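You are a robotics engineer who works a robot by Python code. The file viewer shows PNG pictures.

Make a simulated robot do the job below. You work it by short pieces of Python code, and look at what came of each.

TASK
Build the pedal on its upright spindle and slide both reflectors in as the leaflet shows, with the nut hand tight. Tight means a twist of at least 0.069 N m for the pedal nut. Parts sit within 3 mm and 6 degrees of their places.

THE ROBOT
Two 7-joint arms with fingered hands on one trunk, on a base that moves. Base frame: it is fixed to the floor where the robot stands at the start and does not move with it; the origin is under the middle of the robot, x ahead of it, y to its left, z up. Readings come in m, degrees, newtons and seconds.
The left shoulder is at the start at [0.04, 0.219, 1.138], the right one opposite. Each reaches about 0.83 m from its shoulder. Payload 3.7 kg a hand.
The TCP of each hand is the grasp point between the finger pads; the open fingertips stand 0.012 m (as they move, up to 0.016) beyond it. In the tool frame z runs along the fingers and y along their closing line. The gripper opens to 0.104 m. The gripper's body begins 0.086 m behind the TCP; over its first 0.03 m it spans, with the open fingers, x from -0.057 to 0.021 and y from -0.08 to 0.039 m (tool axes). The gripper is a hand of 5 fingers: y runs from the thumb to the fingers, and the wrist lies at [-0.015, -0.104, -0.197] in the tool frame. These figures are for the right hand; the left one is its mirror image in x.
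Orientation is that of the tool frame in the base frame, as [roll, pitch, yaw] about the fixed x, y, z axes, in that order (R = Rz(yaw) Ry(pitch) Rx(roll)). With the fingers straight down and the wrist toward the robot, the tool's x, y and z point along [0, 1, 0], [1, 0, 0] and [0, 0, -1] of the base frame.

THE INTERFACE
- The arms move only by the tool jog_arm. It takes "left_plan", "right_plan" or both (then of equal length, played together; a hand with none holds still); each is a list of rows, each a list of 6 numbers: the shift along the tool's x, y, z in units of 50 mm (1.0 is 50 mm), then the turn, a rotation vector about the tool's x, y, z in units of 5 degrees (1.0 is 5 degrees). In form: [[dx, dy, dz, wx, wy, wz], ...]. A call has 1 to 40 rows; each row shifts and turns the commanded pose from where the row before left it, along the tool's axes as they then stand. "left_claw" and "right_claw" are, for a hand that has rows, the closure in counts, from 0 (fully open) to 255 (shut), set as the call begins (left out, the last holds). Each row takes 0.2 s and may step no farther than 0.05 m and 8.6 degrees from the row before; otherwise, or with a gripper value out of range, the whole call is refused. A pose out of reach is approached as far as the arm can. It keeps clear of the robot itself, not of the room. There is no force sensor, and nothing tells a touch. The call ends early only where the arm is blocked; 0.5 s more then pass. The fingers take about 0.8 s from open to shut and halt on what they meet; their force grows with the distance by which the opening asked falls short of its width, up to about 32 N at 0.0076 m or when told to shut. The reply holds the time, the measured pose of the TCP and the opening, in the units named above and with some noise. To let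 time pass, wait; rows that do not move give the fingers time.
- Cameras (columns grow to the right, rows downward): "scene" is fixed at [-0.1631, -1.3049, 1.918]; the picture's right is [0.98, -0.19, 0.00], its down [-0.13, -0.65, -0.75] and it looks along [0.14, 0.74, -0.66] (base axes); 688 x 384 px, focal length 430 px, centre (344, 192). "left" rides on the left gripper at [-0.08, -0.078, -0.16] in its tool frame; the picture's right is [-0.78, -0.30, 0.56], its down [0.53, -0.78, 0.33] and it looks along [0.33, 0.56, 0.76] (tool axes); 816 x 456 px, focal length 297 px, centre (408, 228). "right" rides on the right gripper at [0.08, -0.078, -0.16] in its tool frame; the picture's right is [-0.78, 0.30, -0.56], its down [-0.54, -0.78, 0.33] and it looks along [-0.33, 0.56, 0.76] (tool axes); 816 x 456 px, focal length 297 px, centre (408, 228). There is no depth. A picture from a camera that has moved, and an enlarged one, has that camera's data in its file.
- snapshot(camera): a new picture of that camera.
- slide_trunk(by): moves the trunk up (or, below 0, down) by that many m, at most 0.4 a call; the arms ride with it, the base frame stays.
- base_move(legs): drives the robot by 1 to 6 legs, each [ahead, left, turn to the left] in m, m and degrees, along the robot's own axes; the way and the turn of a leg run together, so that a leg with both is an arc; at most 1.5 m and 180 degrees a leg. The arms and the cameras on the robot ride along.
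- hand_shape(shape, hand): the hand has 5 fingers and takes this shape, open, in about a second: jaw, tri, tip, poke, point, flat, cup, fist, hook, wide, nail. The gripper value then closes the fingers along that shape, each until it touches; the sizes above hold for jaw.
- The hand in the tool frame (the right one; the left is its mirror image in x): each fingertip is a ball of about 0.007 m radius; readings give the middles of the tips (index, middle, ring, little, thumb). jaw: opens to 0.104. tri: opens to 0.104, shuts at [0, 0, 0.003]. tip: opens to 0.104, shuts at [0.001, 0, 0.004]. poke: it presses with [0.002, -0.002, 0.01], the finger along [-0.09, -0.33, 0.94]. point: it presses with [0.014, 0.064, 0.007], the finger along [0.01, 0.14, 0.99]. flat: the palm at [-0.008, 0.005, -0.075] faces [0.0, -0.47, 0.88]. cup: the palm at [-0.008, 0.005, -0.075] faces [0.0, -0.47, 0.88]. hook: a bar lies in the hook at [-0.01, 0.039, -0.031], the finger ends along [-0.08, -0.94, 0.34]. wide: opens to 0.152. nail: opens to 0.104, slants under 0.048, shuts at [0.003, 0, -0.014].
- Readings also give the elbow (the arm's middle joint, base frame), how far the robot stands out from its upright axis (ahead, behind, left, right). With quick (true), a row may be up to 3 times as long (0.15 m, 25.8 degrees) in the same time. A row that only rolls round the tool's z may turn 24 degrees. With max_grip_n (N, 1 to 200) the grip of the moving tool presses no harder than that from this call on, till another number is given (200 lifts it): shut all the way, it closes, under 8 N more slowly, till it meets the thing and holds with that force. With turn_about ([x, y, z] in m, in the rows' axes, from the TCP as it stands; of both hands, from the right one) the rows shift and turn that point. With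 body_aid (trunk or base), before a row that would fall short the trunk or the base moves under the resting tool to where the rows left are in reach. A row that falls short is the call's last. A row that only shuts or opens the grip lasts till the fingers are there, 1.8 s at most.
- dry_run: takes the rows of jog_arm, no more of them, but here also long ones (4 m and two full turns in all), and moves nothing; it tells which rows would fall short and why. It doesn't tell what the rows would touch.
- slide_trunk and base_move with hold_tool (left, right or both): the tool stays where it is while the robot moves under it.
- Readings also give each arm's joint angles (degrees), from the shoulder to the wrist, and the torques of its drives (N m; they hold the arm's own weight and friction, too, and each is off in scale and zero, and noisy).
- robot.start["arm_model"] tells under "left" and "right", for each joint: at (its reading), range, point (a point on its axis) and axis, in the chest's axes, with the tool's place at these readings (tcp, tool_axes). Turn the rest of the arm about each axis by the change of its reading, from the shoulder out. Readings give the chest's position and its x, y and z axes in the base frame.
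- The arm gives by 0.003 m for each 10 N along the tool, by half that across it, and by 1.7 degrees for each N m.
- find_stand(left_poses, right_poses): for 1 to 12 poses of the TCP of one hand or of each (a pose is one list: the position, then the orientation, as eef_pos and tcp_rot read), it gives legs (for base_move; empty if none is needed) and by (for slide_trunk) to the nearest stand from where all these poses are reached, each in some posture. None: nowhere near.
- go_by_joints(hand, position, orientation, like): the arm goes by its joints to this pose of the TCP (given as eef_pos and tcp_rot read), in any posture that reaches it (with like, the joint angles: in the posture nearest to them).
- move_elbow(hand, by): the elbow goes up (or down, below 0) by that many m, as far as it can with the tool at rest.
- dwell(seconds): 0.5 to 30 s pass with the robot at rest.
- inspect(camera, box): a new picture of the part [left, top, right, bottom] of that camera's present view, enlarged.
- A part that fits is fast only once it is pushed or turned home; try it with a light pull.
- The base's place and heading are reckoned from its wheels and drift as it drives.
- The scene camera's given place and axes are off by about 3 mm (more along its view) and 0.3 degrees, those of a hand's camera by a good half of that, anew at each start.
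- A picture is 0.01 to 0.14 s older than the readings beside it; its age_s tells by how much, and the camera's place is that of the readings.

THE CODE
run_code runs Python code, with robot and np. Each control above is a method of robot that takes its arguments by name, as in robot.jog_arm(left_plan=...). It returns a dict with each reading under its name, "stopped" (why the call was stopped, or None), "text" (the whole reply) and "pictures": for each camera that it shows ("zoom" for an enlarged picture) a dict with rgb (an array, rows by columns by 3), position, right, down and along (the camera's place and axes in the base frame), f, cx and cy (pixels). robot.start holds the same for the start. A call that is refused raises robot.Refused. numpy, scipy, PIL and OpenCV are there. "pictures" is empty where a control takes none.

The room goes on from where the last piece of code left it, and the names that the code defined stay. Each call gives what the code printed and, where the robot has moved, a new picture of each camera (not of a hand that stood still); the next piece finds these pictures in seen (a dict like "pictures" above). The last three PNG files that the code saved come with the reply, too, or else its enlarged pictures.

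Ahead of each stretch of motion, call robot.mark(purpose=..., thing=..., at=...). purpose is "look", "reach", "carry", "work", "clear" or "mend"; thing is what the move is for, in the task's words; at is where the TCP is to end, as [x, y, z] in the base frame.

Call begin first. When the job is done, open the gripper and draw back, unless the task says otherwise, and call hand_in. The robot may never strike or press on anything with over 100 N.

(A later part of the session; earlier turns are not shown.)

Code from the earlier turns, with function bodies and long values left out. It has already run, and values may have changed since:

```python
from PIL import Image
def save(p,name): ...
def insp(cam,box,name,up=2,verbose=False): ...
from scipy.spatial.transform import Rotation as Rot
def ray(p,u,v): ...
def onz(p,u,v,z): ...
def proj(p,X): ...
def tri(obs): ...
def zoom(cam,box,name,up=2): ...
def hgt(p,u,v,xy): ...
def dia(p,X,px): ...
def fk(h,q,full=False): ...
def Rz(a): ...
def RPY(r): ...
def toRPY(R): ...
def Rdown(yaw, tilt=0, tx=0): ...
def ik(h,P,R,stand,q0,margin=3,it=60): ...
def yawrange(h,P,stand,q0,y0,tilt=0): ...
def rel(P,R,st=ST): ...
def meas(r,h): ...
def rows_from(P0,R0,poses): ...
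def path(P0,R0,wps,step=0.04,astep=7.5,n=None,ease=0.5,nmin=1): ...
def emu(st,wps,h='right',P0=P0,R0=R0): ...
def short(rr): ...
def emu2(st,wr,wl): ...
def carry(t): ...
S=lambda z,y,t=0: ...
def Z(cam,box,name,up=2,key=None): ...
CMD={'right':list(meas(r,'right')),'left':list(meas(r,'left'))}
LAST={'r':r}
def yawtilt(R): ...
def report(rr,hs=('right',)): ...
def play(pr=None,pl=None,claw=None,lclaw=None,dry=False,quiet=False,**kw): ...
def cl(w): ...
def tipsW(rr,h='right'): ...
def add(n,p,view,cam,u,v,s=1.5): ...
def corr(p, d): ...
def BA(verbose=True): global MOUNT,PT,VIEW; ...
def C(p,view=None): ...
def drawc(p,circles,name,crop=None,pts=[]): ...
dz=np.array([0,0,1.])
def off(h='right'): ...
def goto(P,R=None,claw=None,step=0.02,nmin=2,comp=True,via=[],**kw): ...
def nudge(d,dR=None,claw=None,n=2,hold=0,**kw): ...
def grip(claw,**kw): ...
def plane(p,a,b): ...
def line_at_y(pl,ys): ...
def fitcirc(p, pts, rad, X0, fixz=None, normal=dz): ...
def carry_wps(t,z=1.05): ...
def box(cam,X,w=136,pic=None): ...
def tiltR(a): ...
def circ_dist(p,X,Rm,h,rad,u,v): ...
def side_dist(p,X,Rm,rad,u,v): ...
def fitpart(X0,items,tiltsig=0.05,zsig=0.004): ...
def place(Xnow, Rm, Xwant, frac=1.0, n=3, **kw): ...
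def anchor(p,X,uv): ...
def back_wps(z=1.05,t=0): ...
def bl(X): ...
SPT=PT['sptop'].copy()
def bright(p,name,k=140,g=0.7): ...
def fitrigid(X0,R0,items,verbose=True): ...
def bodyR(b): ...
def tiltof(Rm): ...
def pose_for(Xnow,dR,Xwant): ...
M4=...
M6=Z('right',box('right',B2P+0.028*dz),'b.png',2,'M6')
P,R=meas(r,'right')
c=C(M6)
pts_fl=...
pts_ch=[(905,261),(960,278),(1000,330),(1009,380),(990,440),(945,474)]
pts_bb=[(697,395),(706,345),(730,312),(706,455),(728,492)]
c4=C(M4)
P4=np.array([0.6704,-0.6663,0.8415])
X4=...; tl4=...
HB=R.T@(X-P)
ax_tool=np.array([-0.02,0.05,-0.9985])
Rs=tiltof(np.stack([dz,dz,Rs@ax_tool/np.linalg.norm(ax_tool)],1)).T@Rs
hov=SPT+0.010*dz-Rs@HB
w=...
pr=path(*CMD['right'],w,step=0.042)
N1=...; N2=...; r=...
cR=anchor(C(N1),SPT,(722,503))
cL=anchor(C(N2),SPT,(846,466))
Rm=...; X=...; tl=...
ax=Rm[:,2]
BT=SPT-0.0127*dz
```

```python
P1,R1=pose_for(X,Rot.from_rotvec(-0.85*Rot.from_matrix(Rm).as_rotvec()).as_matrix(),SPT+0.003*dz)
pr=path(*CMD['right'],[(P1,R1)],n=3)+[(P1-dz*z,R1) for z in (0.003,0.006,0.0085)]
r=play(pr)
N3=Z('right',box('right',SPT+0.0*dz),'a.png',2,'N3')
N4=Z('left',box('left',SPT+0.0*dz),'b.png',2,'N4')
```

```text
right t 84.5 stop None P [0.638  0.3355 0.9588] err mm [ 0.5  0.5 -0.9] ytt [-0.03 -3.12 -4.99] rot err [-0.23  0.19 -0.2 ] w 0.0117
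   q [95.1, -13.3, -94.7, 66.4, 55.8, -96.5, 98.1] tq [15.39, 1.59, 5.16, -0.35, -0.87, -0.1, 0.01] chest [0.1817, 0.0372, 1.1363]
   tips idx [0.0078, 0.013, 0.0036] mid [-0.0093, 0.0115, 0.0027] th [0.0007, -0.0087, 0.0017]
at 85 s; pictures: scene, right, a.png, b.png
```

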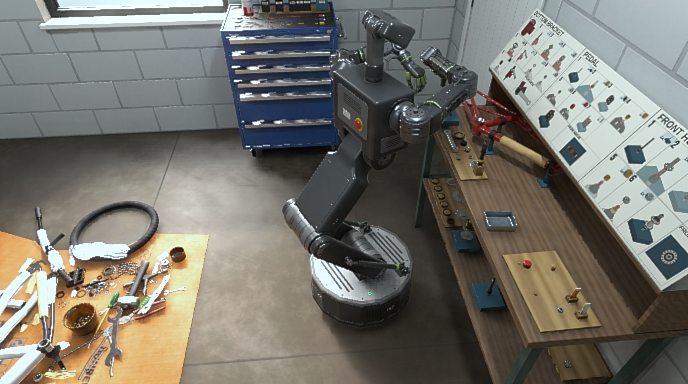

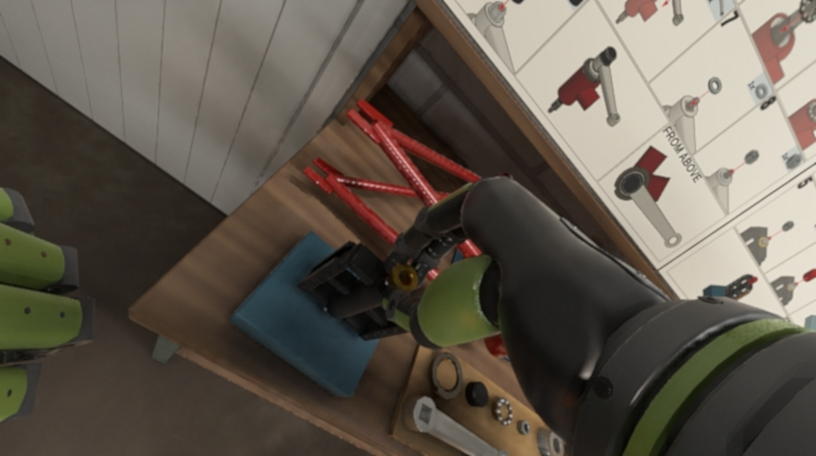

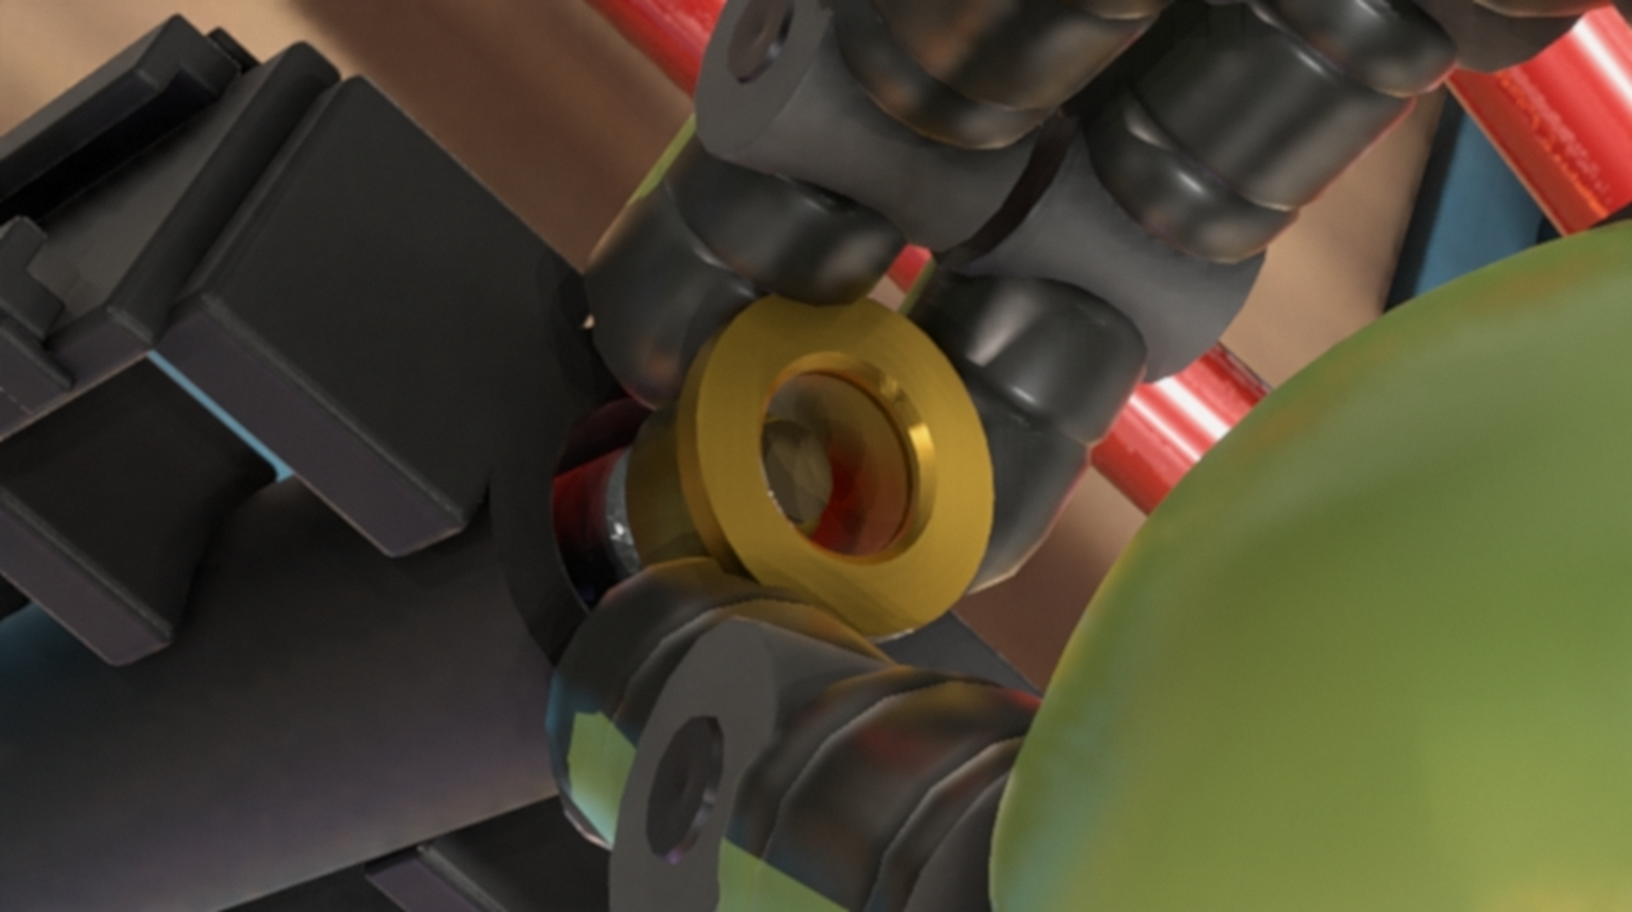

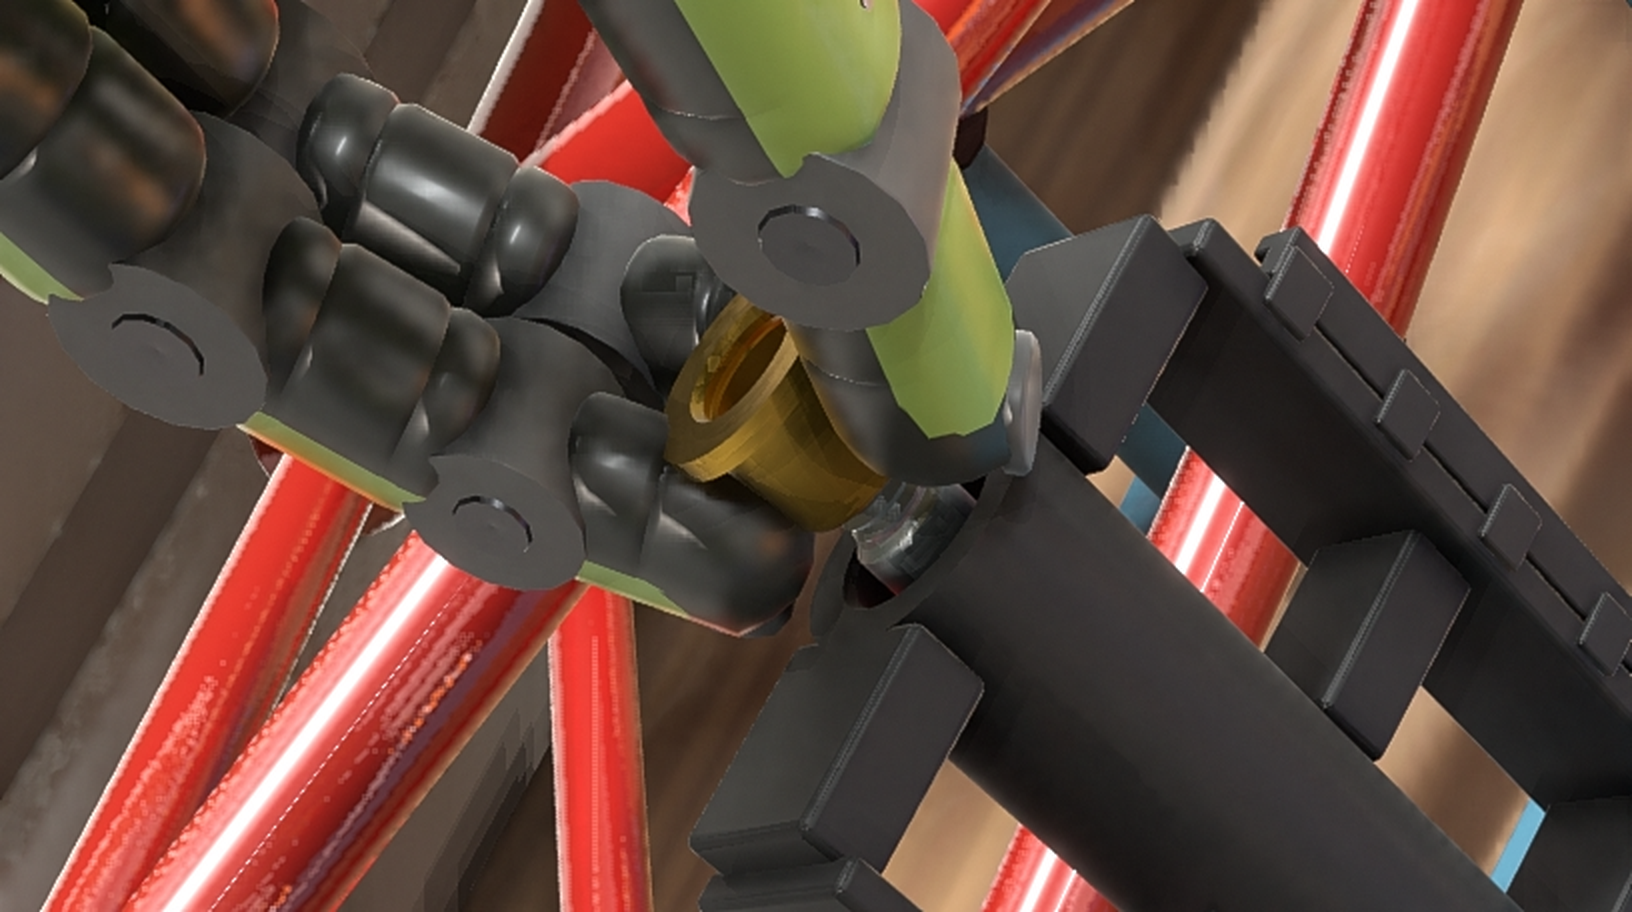

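```python
r=nudge([0,0,-0.0015],n=1)
r=grip(cl(0.030))
N5=Z('right',box('right',SPT-0.005*dz),'a.png',2,'N5')
N6=Z('left',box('left',SPT-0.005*dz),'b.png',2,'N6')
```

```text
right t 85.2 stop None P [0.6372 0.336  0.9576] err mm [-0.3  1.  -0.6] ytt [-0.03 -3.12 -4.99] rot err [-0.23  0.19 -0.2 ] w 0.0117
   q [94.9, -13.5, -94.7, 66.1, 55.7, -96.4, 98.0] tq [15.81, 0.64, 5.4, -0.86, -0.78, -0.17, -0.02] chest [0.1817, 0.0372, 1.1363]
   tips idx [0.0078, 0.013, 0.0036] mid [-0.0093, 0.0115, 0.0027] th [0.0007, -0.0087, 0.0017]
right t 86.6 stop None P [0.6371 0.336  0.9579] err mm [-0.4  1.  -0.3] ytt [-0.03 -3.12 -4.99] rot err [-0.23  0.19 -0.2 ] w 0.0294
   q [95.0, -13.5, -94.7, 66.1, 55.7, -96.4, 98.0] tq [15.33, 1.15, 5.16, -0.6, -0.84, -0.11, -0.03] chest [0.1816, 0.0372, 1.1363]
   tips idx [0.008, 0.0224, 0.003] mid [-0.0084, 0.0217, 0.004] th [-0.001, -0.0235, 0.0028]
at 87 s; pictures: scene, right, a.png, b.png
```

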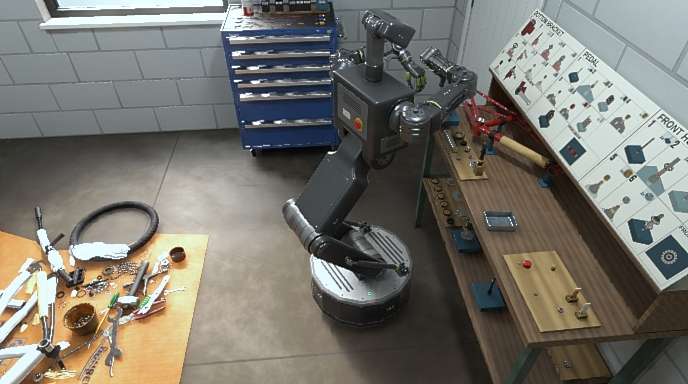

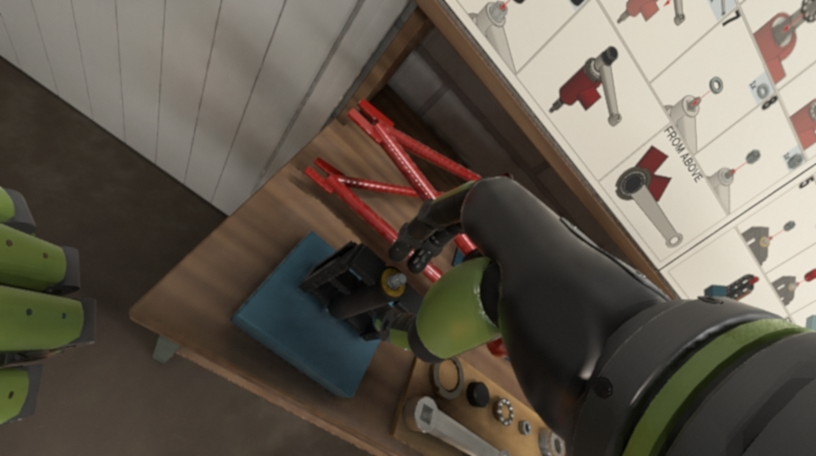

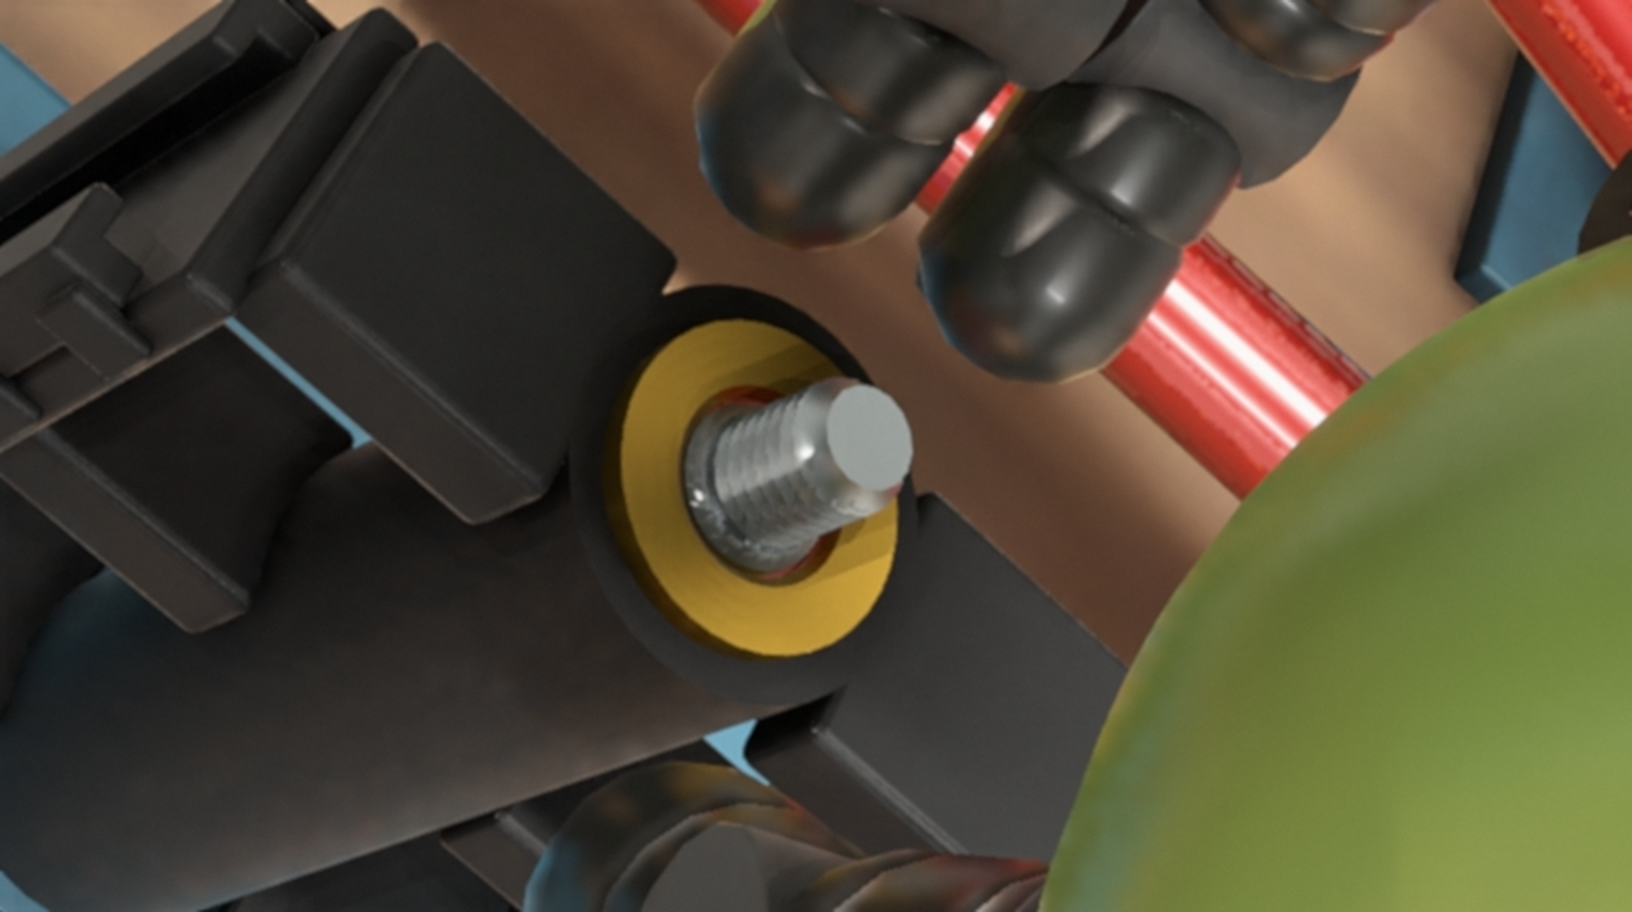

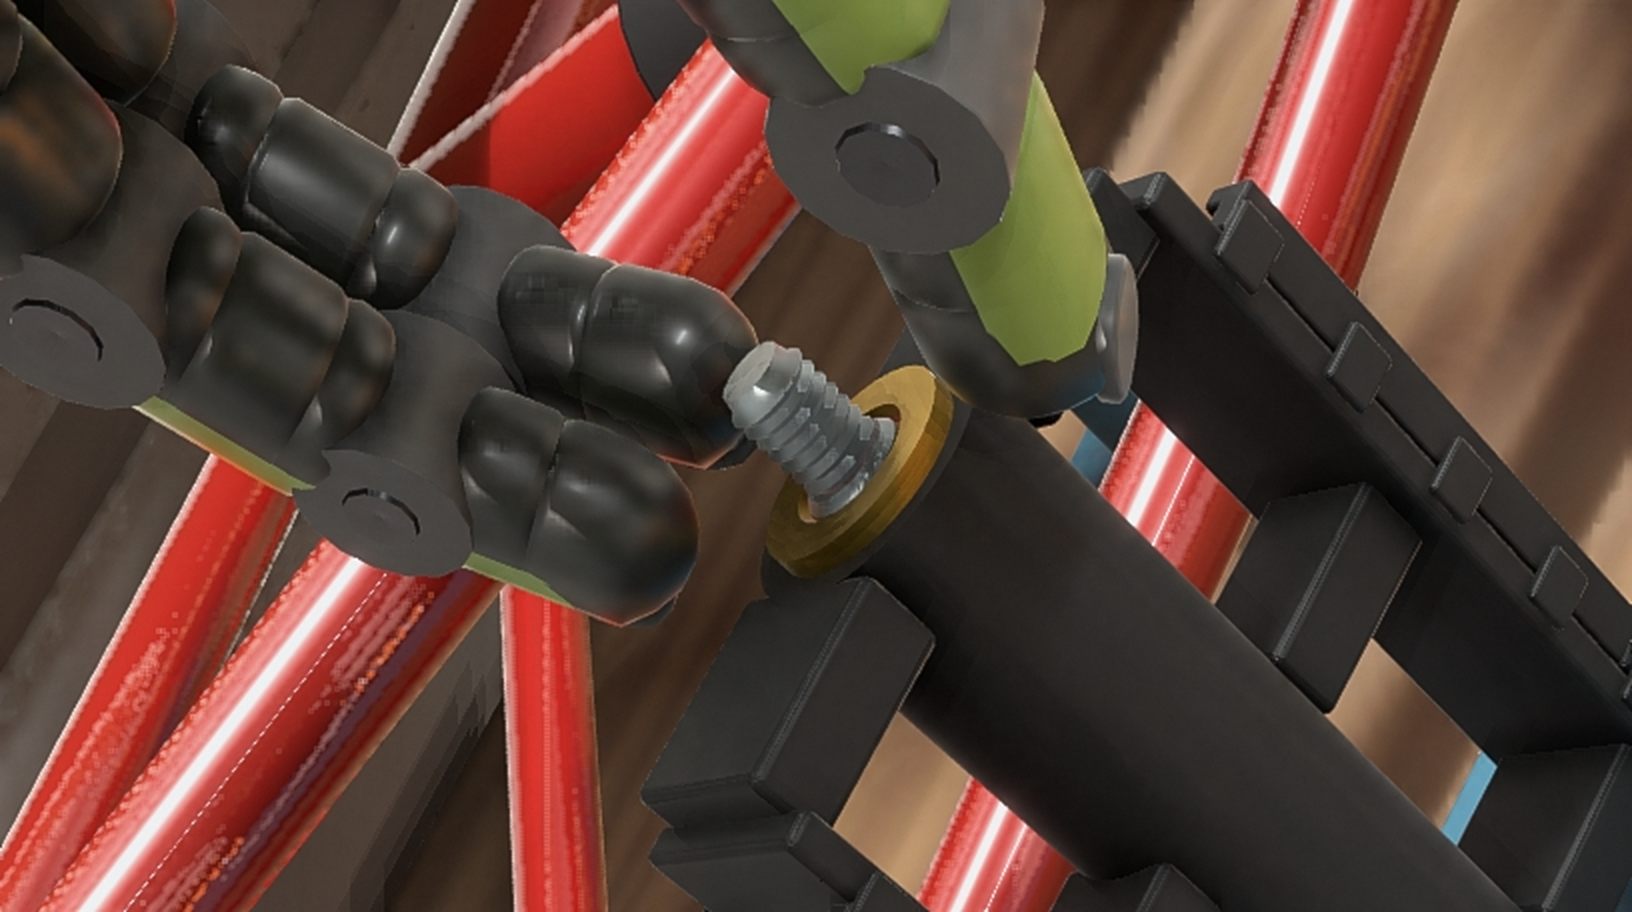

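```python
P,R=CMD['right']; NUT=PT['nut'].copy(); print(NUT)
robot.mark(purpose='clear',thing='upper bush',at=(P+[0,0,0.04]).tolist())
Rg=Rdown(-91,0)
w=[(P+[0,0,0.03],R),((0.65,0.27,1.02),Rdown(0)),((0.67,0.10,1.045),Rdown(0)),((0.69,-0.10,1.05),Rdown(-8)),((0.675,-0.32,1.02),Rdown(-30)),((0.625,-0.55,0.96),Rdown(-62)),((NUT[0]+0.002,NUT[1]+0.025,0.91),Rdown(-88)),((NUT[0],NUT[1],0.875),Rg)]
pr=path(P,R,w,step=0.045)
if play(pr+[(NUT+0.004*dz,Rg)],dry=True):
    r=play(pr[:3],quiet=True)
    robot.mark(purpose='reach',thing='pedal nut',at=[0.589,-0.728,0.841])
    r=play(pr[3:])
    r=robot.hand_shape(shape='tip',hand='right'); LAST['r']=r; report(r)
    O1=Z('right',box('right',NUT),'a.png',2,'O1')
    O2=Z('left',box('left',SPT-0.005*dz),None,2,'O2')
    Image.fromarray(O2['rgb'][300:620,650:1050]).resize((1200,960),Image.LANCZOS).save('b.png')
```

```text
[ 0.5894 -0.7281  0.8353]
dry: every row is in reach
right t 94.4 stop None P [ 0.5872 -0.7266  0.8759] err mm [-2.2  1.5  0.9] ytt [-91.   -0.5  -0.2] rot err [-0.19  0.5   0.  ] w 0.0294
   q [105.4, 109.9, -109.9, 61.4, 52.2, -69.2, 73.2] tq [-0.59, -4.79, 5.46, 0.17, -0.66, 0.24, -0.03] chest [0.1811, 0.0318, 1.1419]
   tips idx [0.008, 0.0224, 0.003] mid [-0.0084, 0.0217, 0.004] th [-0.001, -0.0235, 0.0028]
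right t 95.3 stop None P [ 0.5873 -0.7265  0.8759] err mm [-2.1  1.6  0.9] ytt [-91.   -0.5  -0.1] rot err [-0.09  0.5   0.  ] w 0.0989
   q [105.4, 109.9, -109.9, 61.3, 52.3, -69.3, 73.2] tq [-0.29, -5.29, 5.34, 0.14, -0.68, 0.27, -0.04] chest [0.1811, 0.0317, 1.1419]
   tips idx [0.0, 0.058, 0.0031] mid [-0.009, -0.0037, -0.0446] th [0.0002, -0.0584, 0.0021]
at 98 s; pictures: scene, right, a.png, b.png
```

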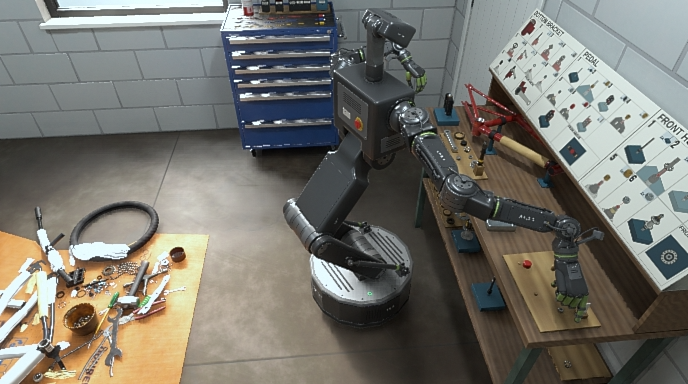

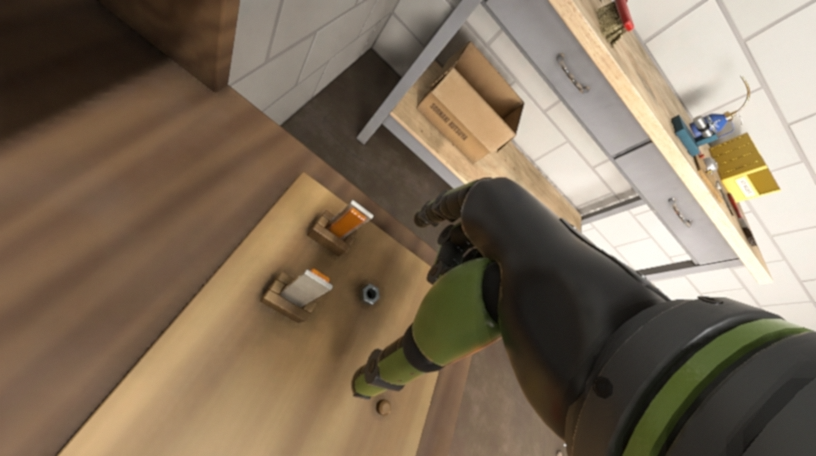

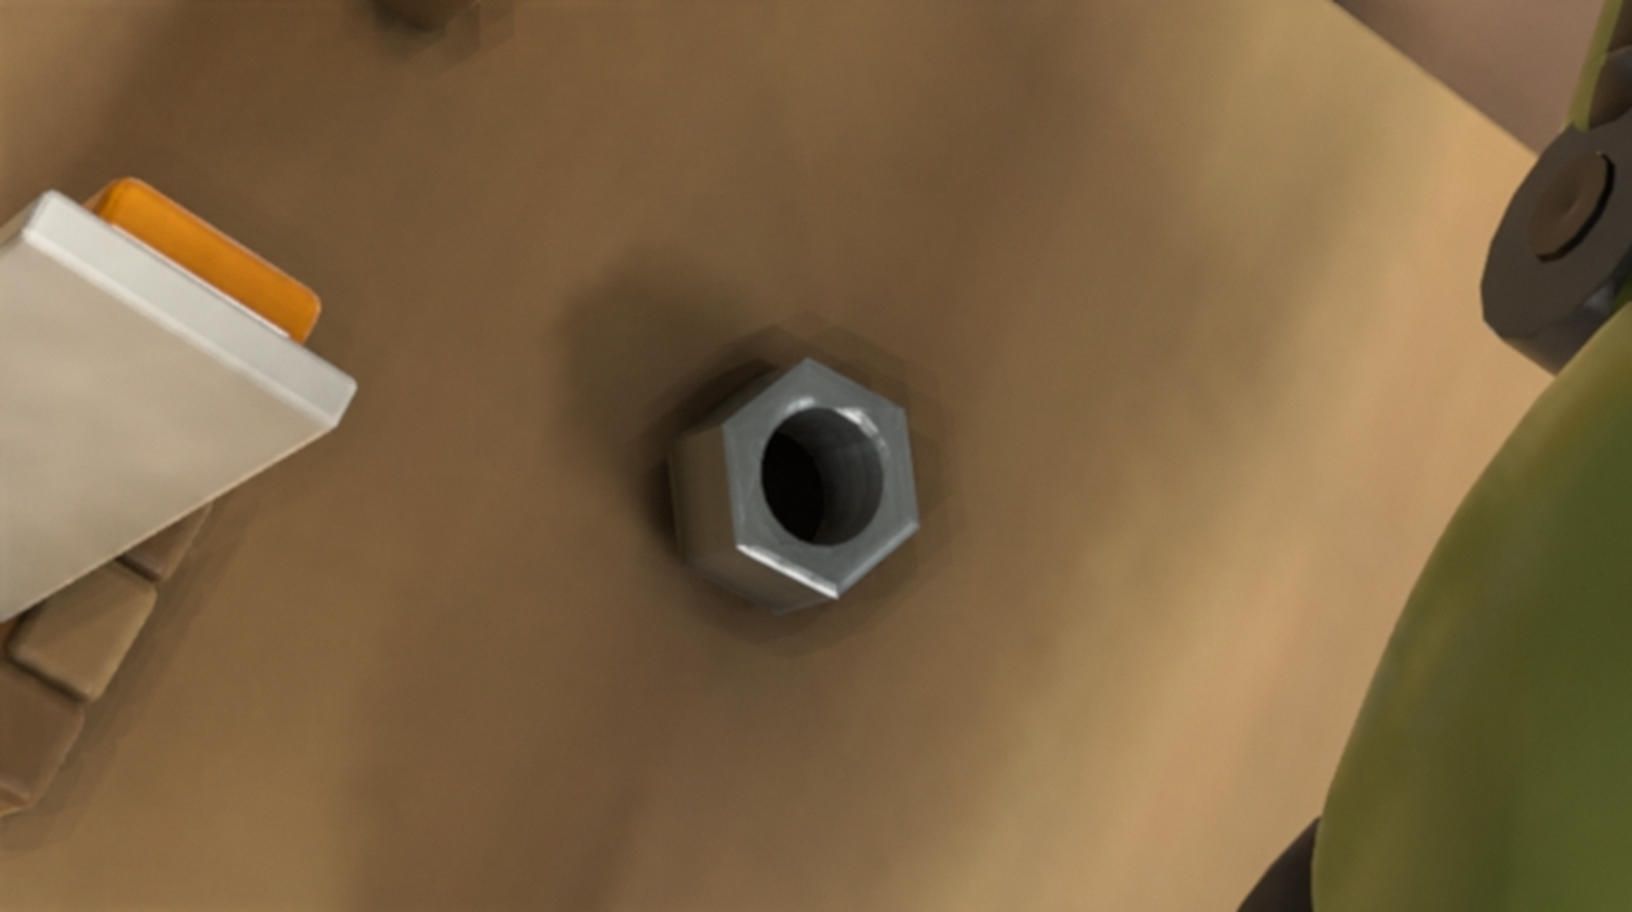

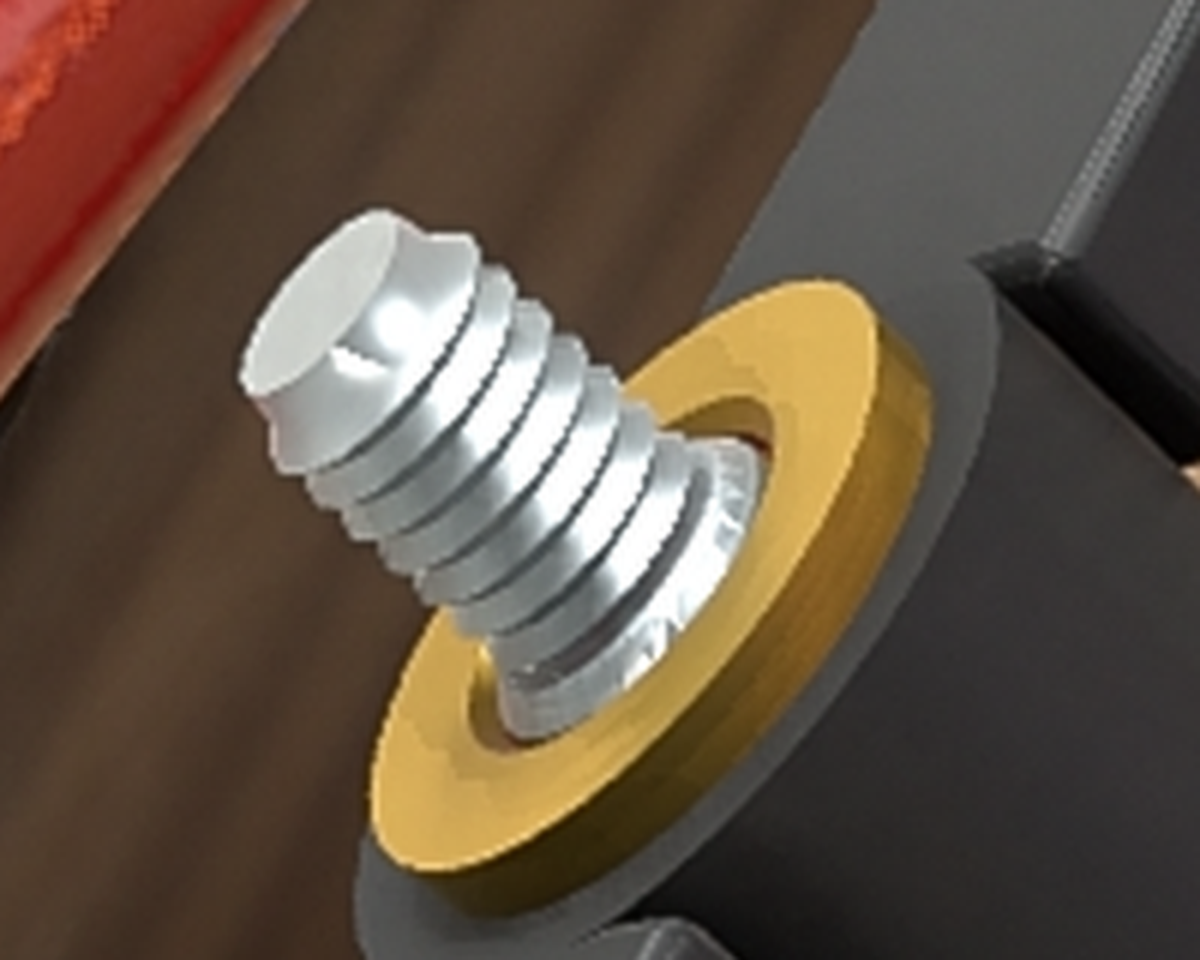

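```python
O3=Z('right',[250,190,390,330],'a.png',2,'O3')
hexp=[(807,358),(903,407),(919,528),(837,599),(737,546),(722,428)]
add('nut',O1,'O','right',*np.mean(hexp,0)); add('cornerFR',dict(robot.snapshot(camera='right')['pictures']['right'],cam='right'),'O','right',304,172.7,0.7)
BA(False); NUT=PT['nut'].copy(); print(NUT,PT['cornerFR'],VIEW['O']*1000)
c=C(O1); hv=np.array([onz(c,*q,NUT[2]) for q in hexp]); cen=hv.mean(0); print(cen,np.linalg.norm(hv-cen,axis=1),np.degrees(np.arctan2(*(hv-cen)[:,[1,0]].T)))
print('bottom',hgt(c,775,614,hv[3,:2]),hgt(c,686,560,hv[4,:2]))
```

```text
[ 0.5892 -0.7279  0.8357] [ 0.6773 -0.793   0.8267] [-0.1177 -0.0347  0.0171  0.0391 -0.1529  0.0561]
[ 0.589  -0.728   0.8357] [0.0076 0.0076 0.0076 0.0076 0.0075 0.0075] [ -58.9232 -117.8465 -179.2964  121.1084   60.679     2.1898]
bottom [ 0.5852 -0.7216  0.8273] [ 0.5928 -0.7216  0.8286]
at 102 s; pictures: a.png
```

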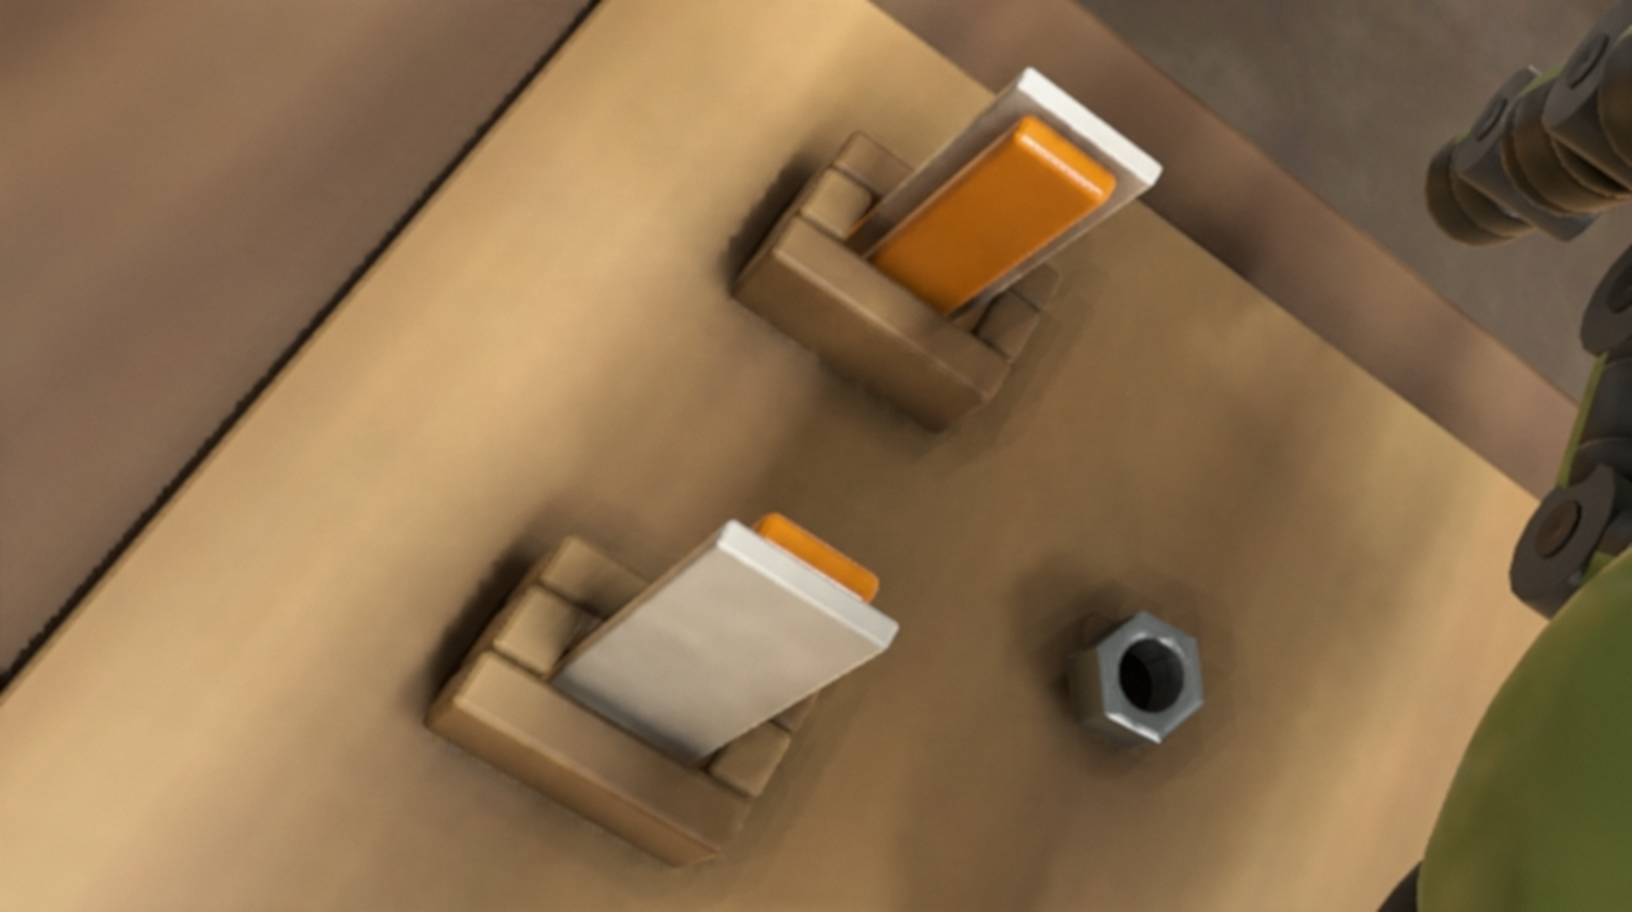

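```python
Rg=Rdown(-89,0.3)
tg=np.array([cen[0],cen[1],0.8445])-Rg@np.array([0.0003,-0.0008,0])
o=off()*0.5
r=goto(tg-o,Rg,claw=cl(0.024),comp=False,step=0.008)
O4=Z('right',box('right',NUT),'a.png',2,'O4')
print(proj(C(O4),NUT))
```

```text
right t 105.0 stop None P [ 0.5888 -0.7287  0.8449] err mm [-1.   0.9  0.9] ytt [-89.1   0.5   0.1] rot err [ 0.1 -0.2 -0.1] w 0.028
   q [108.3, 109.7, -117.6, 59.3, 54.0, -62.9, 73.6] tq [-0.77, -5.58, 5.45, 0.15, -0.68, 0.18, -0.04] chest [0.1819, 0.0309, 1.1411]
   tips idx [0.0013, 0.0155, 0.0031] mid [-0.0089, -0.0038, -0.0478] th [-0.0001, -0.0225, 0.0026]
[809.5019 483.4453]
at 105 s; pictures: scene, right, a.png
```

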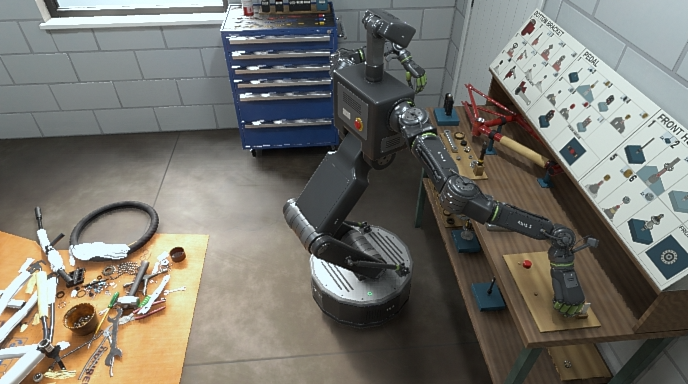

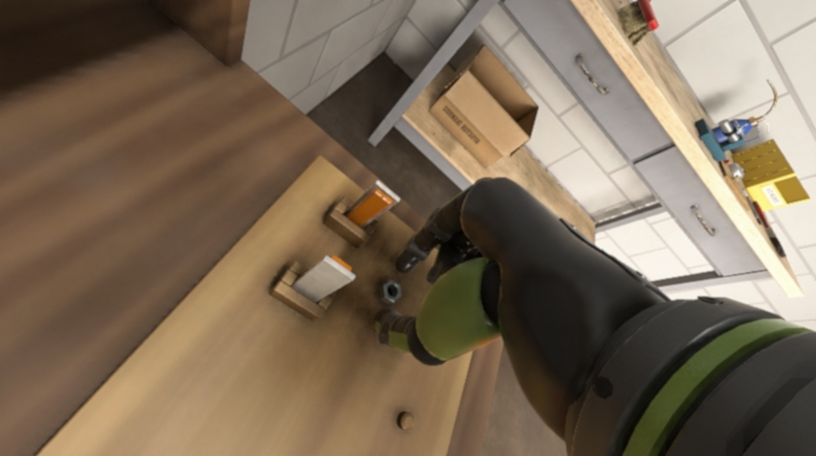

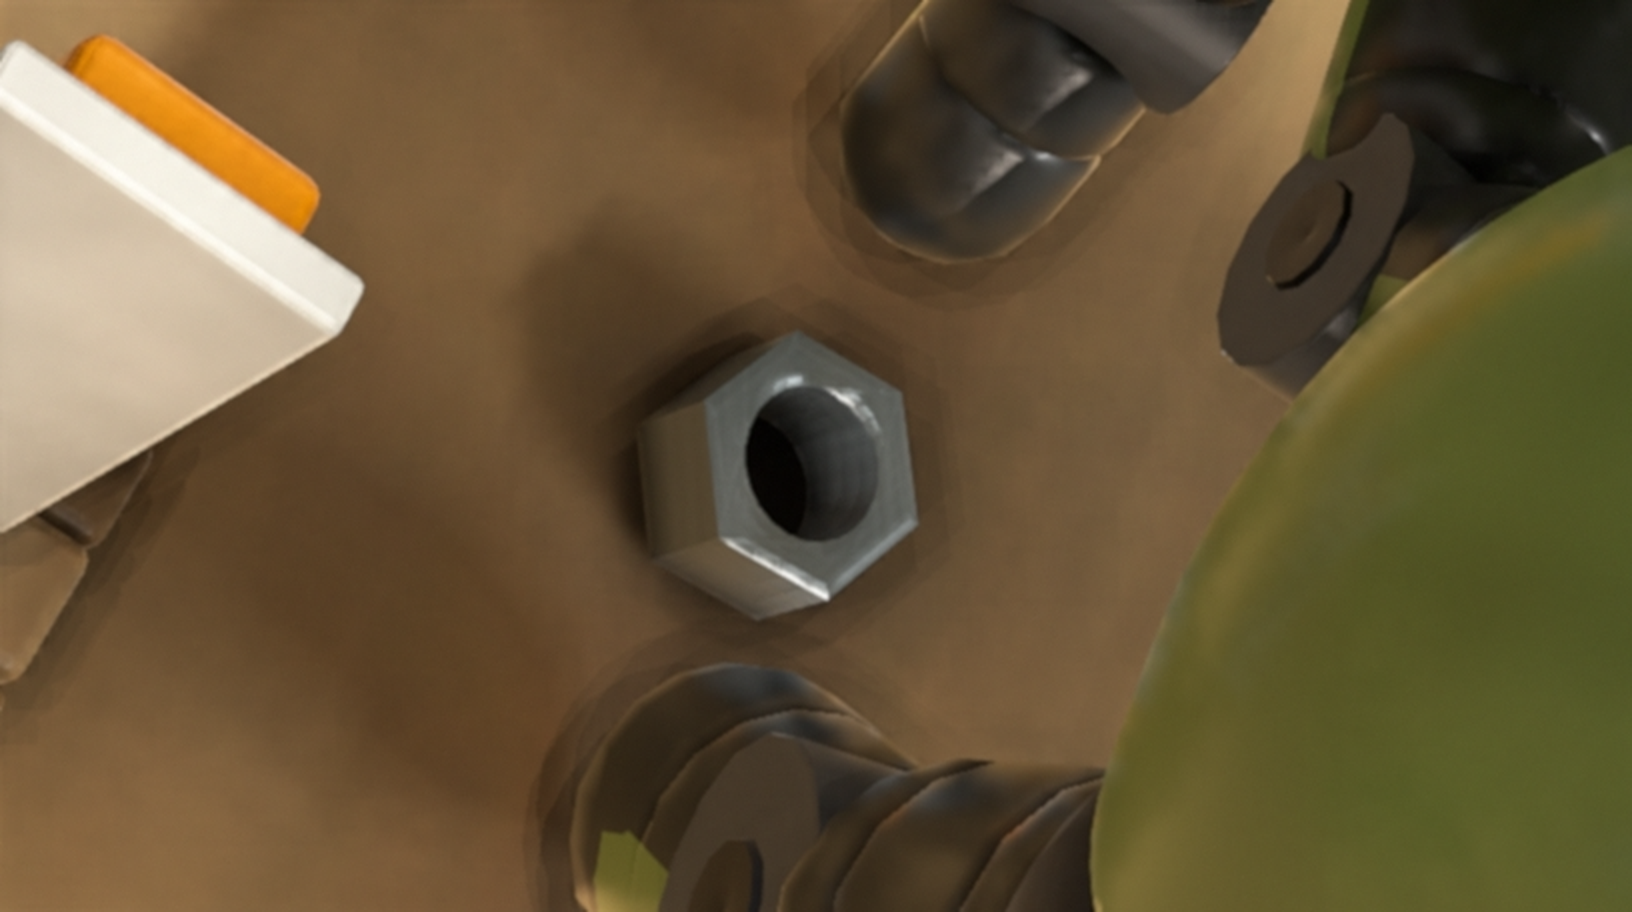

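```python
P,R=meas(r,'right'); c=C(O4); n_=onz(c,811.5,464.7,NUT[2]); e=R.T@(n_-P); print('in tool',e*1000)
d=R@(e-np.array([0.0005,-0.0003,0.0050])); print(d*1000)
r=nudge(d,n=2)
O5=Z('right',box('right',NUT),'a.png',2,'O5')
```

```text
in tool [0.6565 0.2417 9.2286]
[ 0.2018 -0.5312 -4.228 ]
right t 105.6 stop None P [ 0.5875 -0.7291  0.841 ] err mm [-2.5  1.   1.2] ytt [-89.1   0.5   0. ] rot err [ 0.  -0.2 -0.1] w 0.0242
   q [108.4, 109.6, -118.6, 59.0, 54.2, -62.2, 74.0] tq [-0.17, -6.12, 5.14, -0.33, -0.54, 0.22, -0.09] chest [0.1819, 0.031, 1.1411]
   tips idx [0.0001, 0.0172, 0.0041] mid [-0.0091, -0.0039, -0.0465] th [0.0003, -0.0198, 0.0027]
at 106 s; pictures: scene, right, a.png
```

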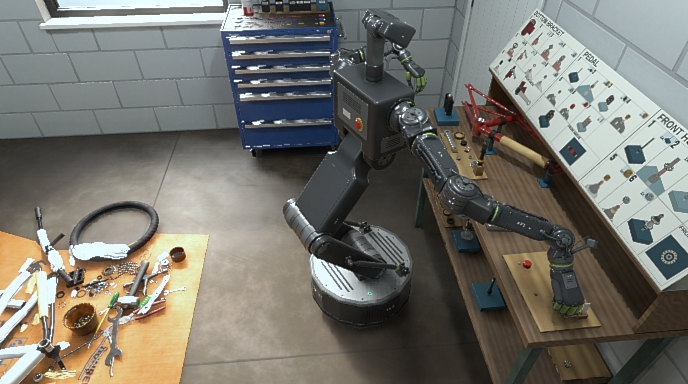

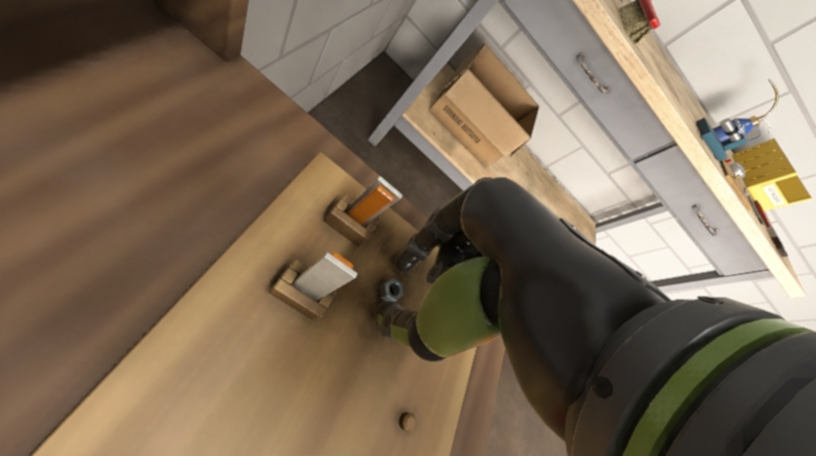

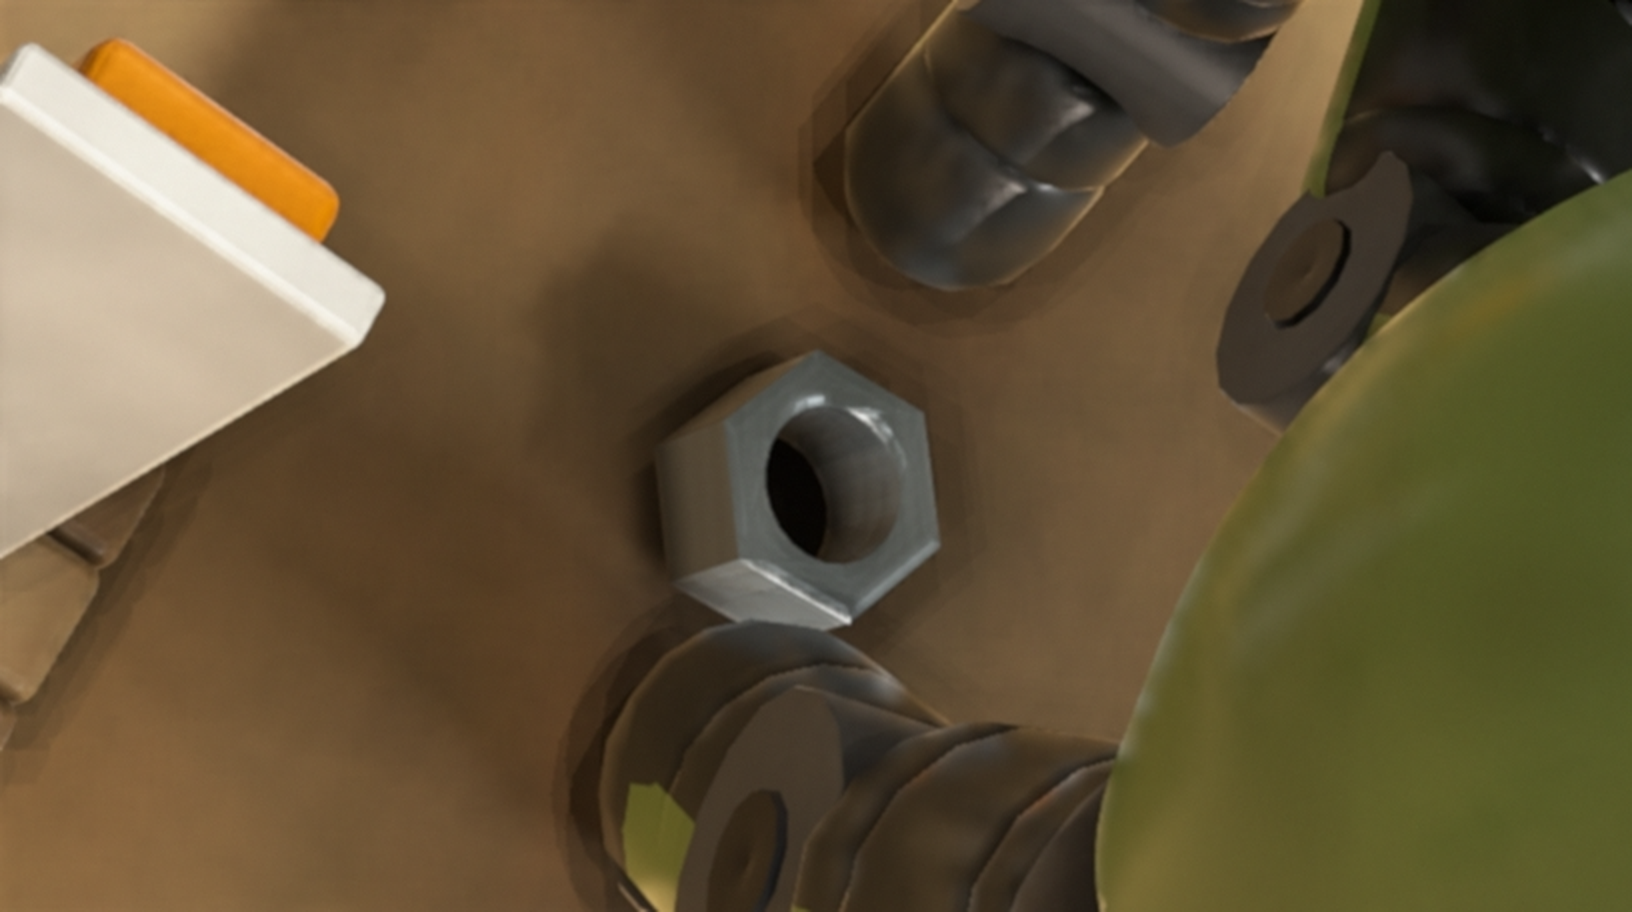

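```python
P,R=meas(r,'right'); c=C(O5); n_=onz(c,833,487,NUT[2]); e=R.T@(n_-P); print('in tool',e*1000)
if abs(e[0]-0.0005)>0.0009: r=nudge(R@np.array([e[0]-0.0005,0,0]),n=1)
r=grip(255,max_grip_n=8)
O6=Z('right',box('right',NUT),'a.png',2,'O6')
robot.mark(purpose='carry',thing='pedal nut',at=[0.643,0.335,0.966])
P,R=CMD['right']
r=play([(P+dz*z,R) for z in (0.002,0.006,0.012,0.02,0.026)])
O7=Z('right',box('right',NUT+0.026*dz),'b.png',2,'O7')
```

```text
in tool [ 0.5926 -0.5421  5.3283]
right t 107.2 stop None P [ 0.5879 -0.729   0.8412] err mm [-2.1  1.1  1.4] ytt [-89.1   0.5   0.1] rot err [ 0.1 -0.2 -0.1] w 0.0076
   q [108.5, 109.5, -118.7, 58.8, 54.4, -62.1, 73.9] tq [-0.99, -4.95, 4.78, -0.52, -0.46, 0.2, -0.12] chest [0.1817, 0.0314, 1.1411]
   tips idx [0.0016, 0.0091, 0.0044] mid [-0.0095, -0.0032, -0.0525] th [-0.0002, -0.013, 0.003]
right t 108.7 stop None P [ 0.5887 -0.7298  0.8663] err mm [-1.3  0.3  0.5] ytt [-89.1   0.5   0.1] rot err [ 0.1 -0.2 -0.1] w 0.0067
   q [106.6, 110.5, -111.9, 60.8, 52.9, -66.2, 71.8] tq [-0.97, -4.89, 5.53, 0.46, -0.73, 0.24, -0.05] chest [0.1819, 0.0309, 1.1411]
   tips idx [0.0021, 0.0032, 0.0022] mid [-0.0089, -0.0011, -0.0593] th [-0.0004, -0.0099, 0.002]
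at 109 s; pictures: scene, right, a.png, b.png
```

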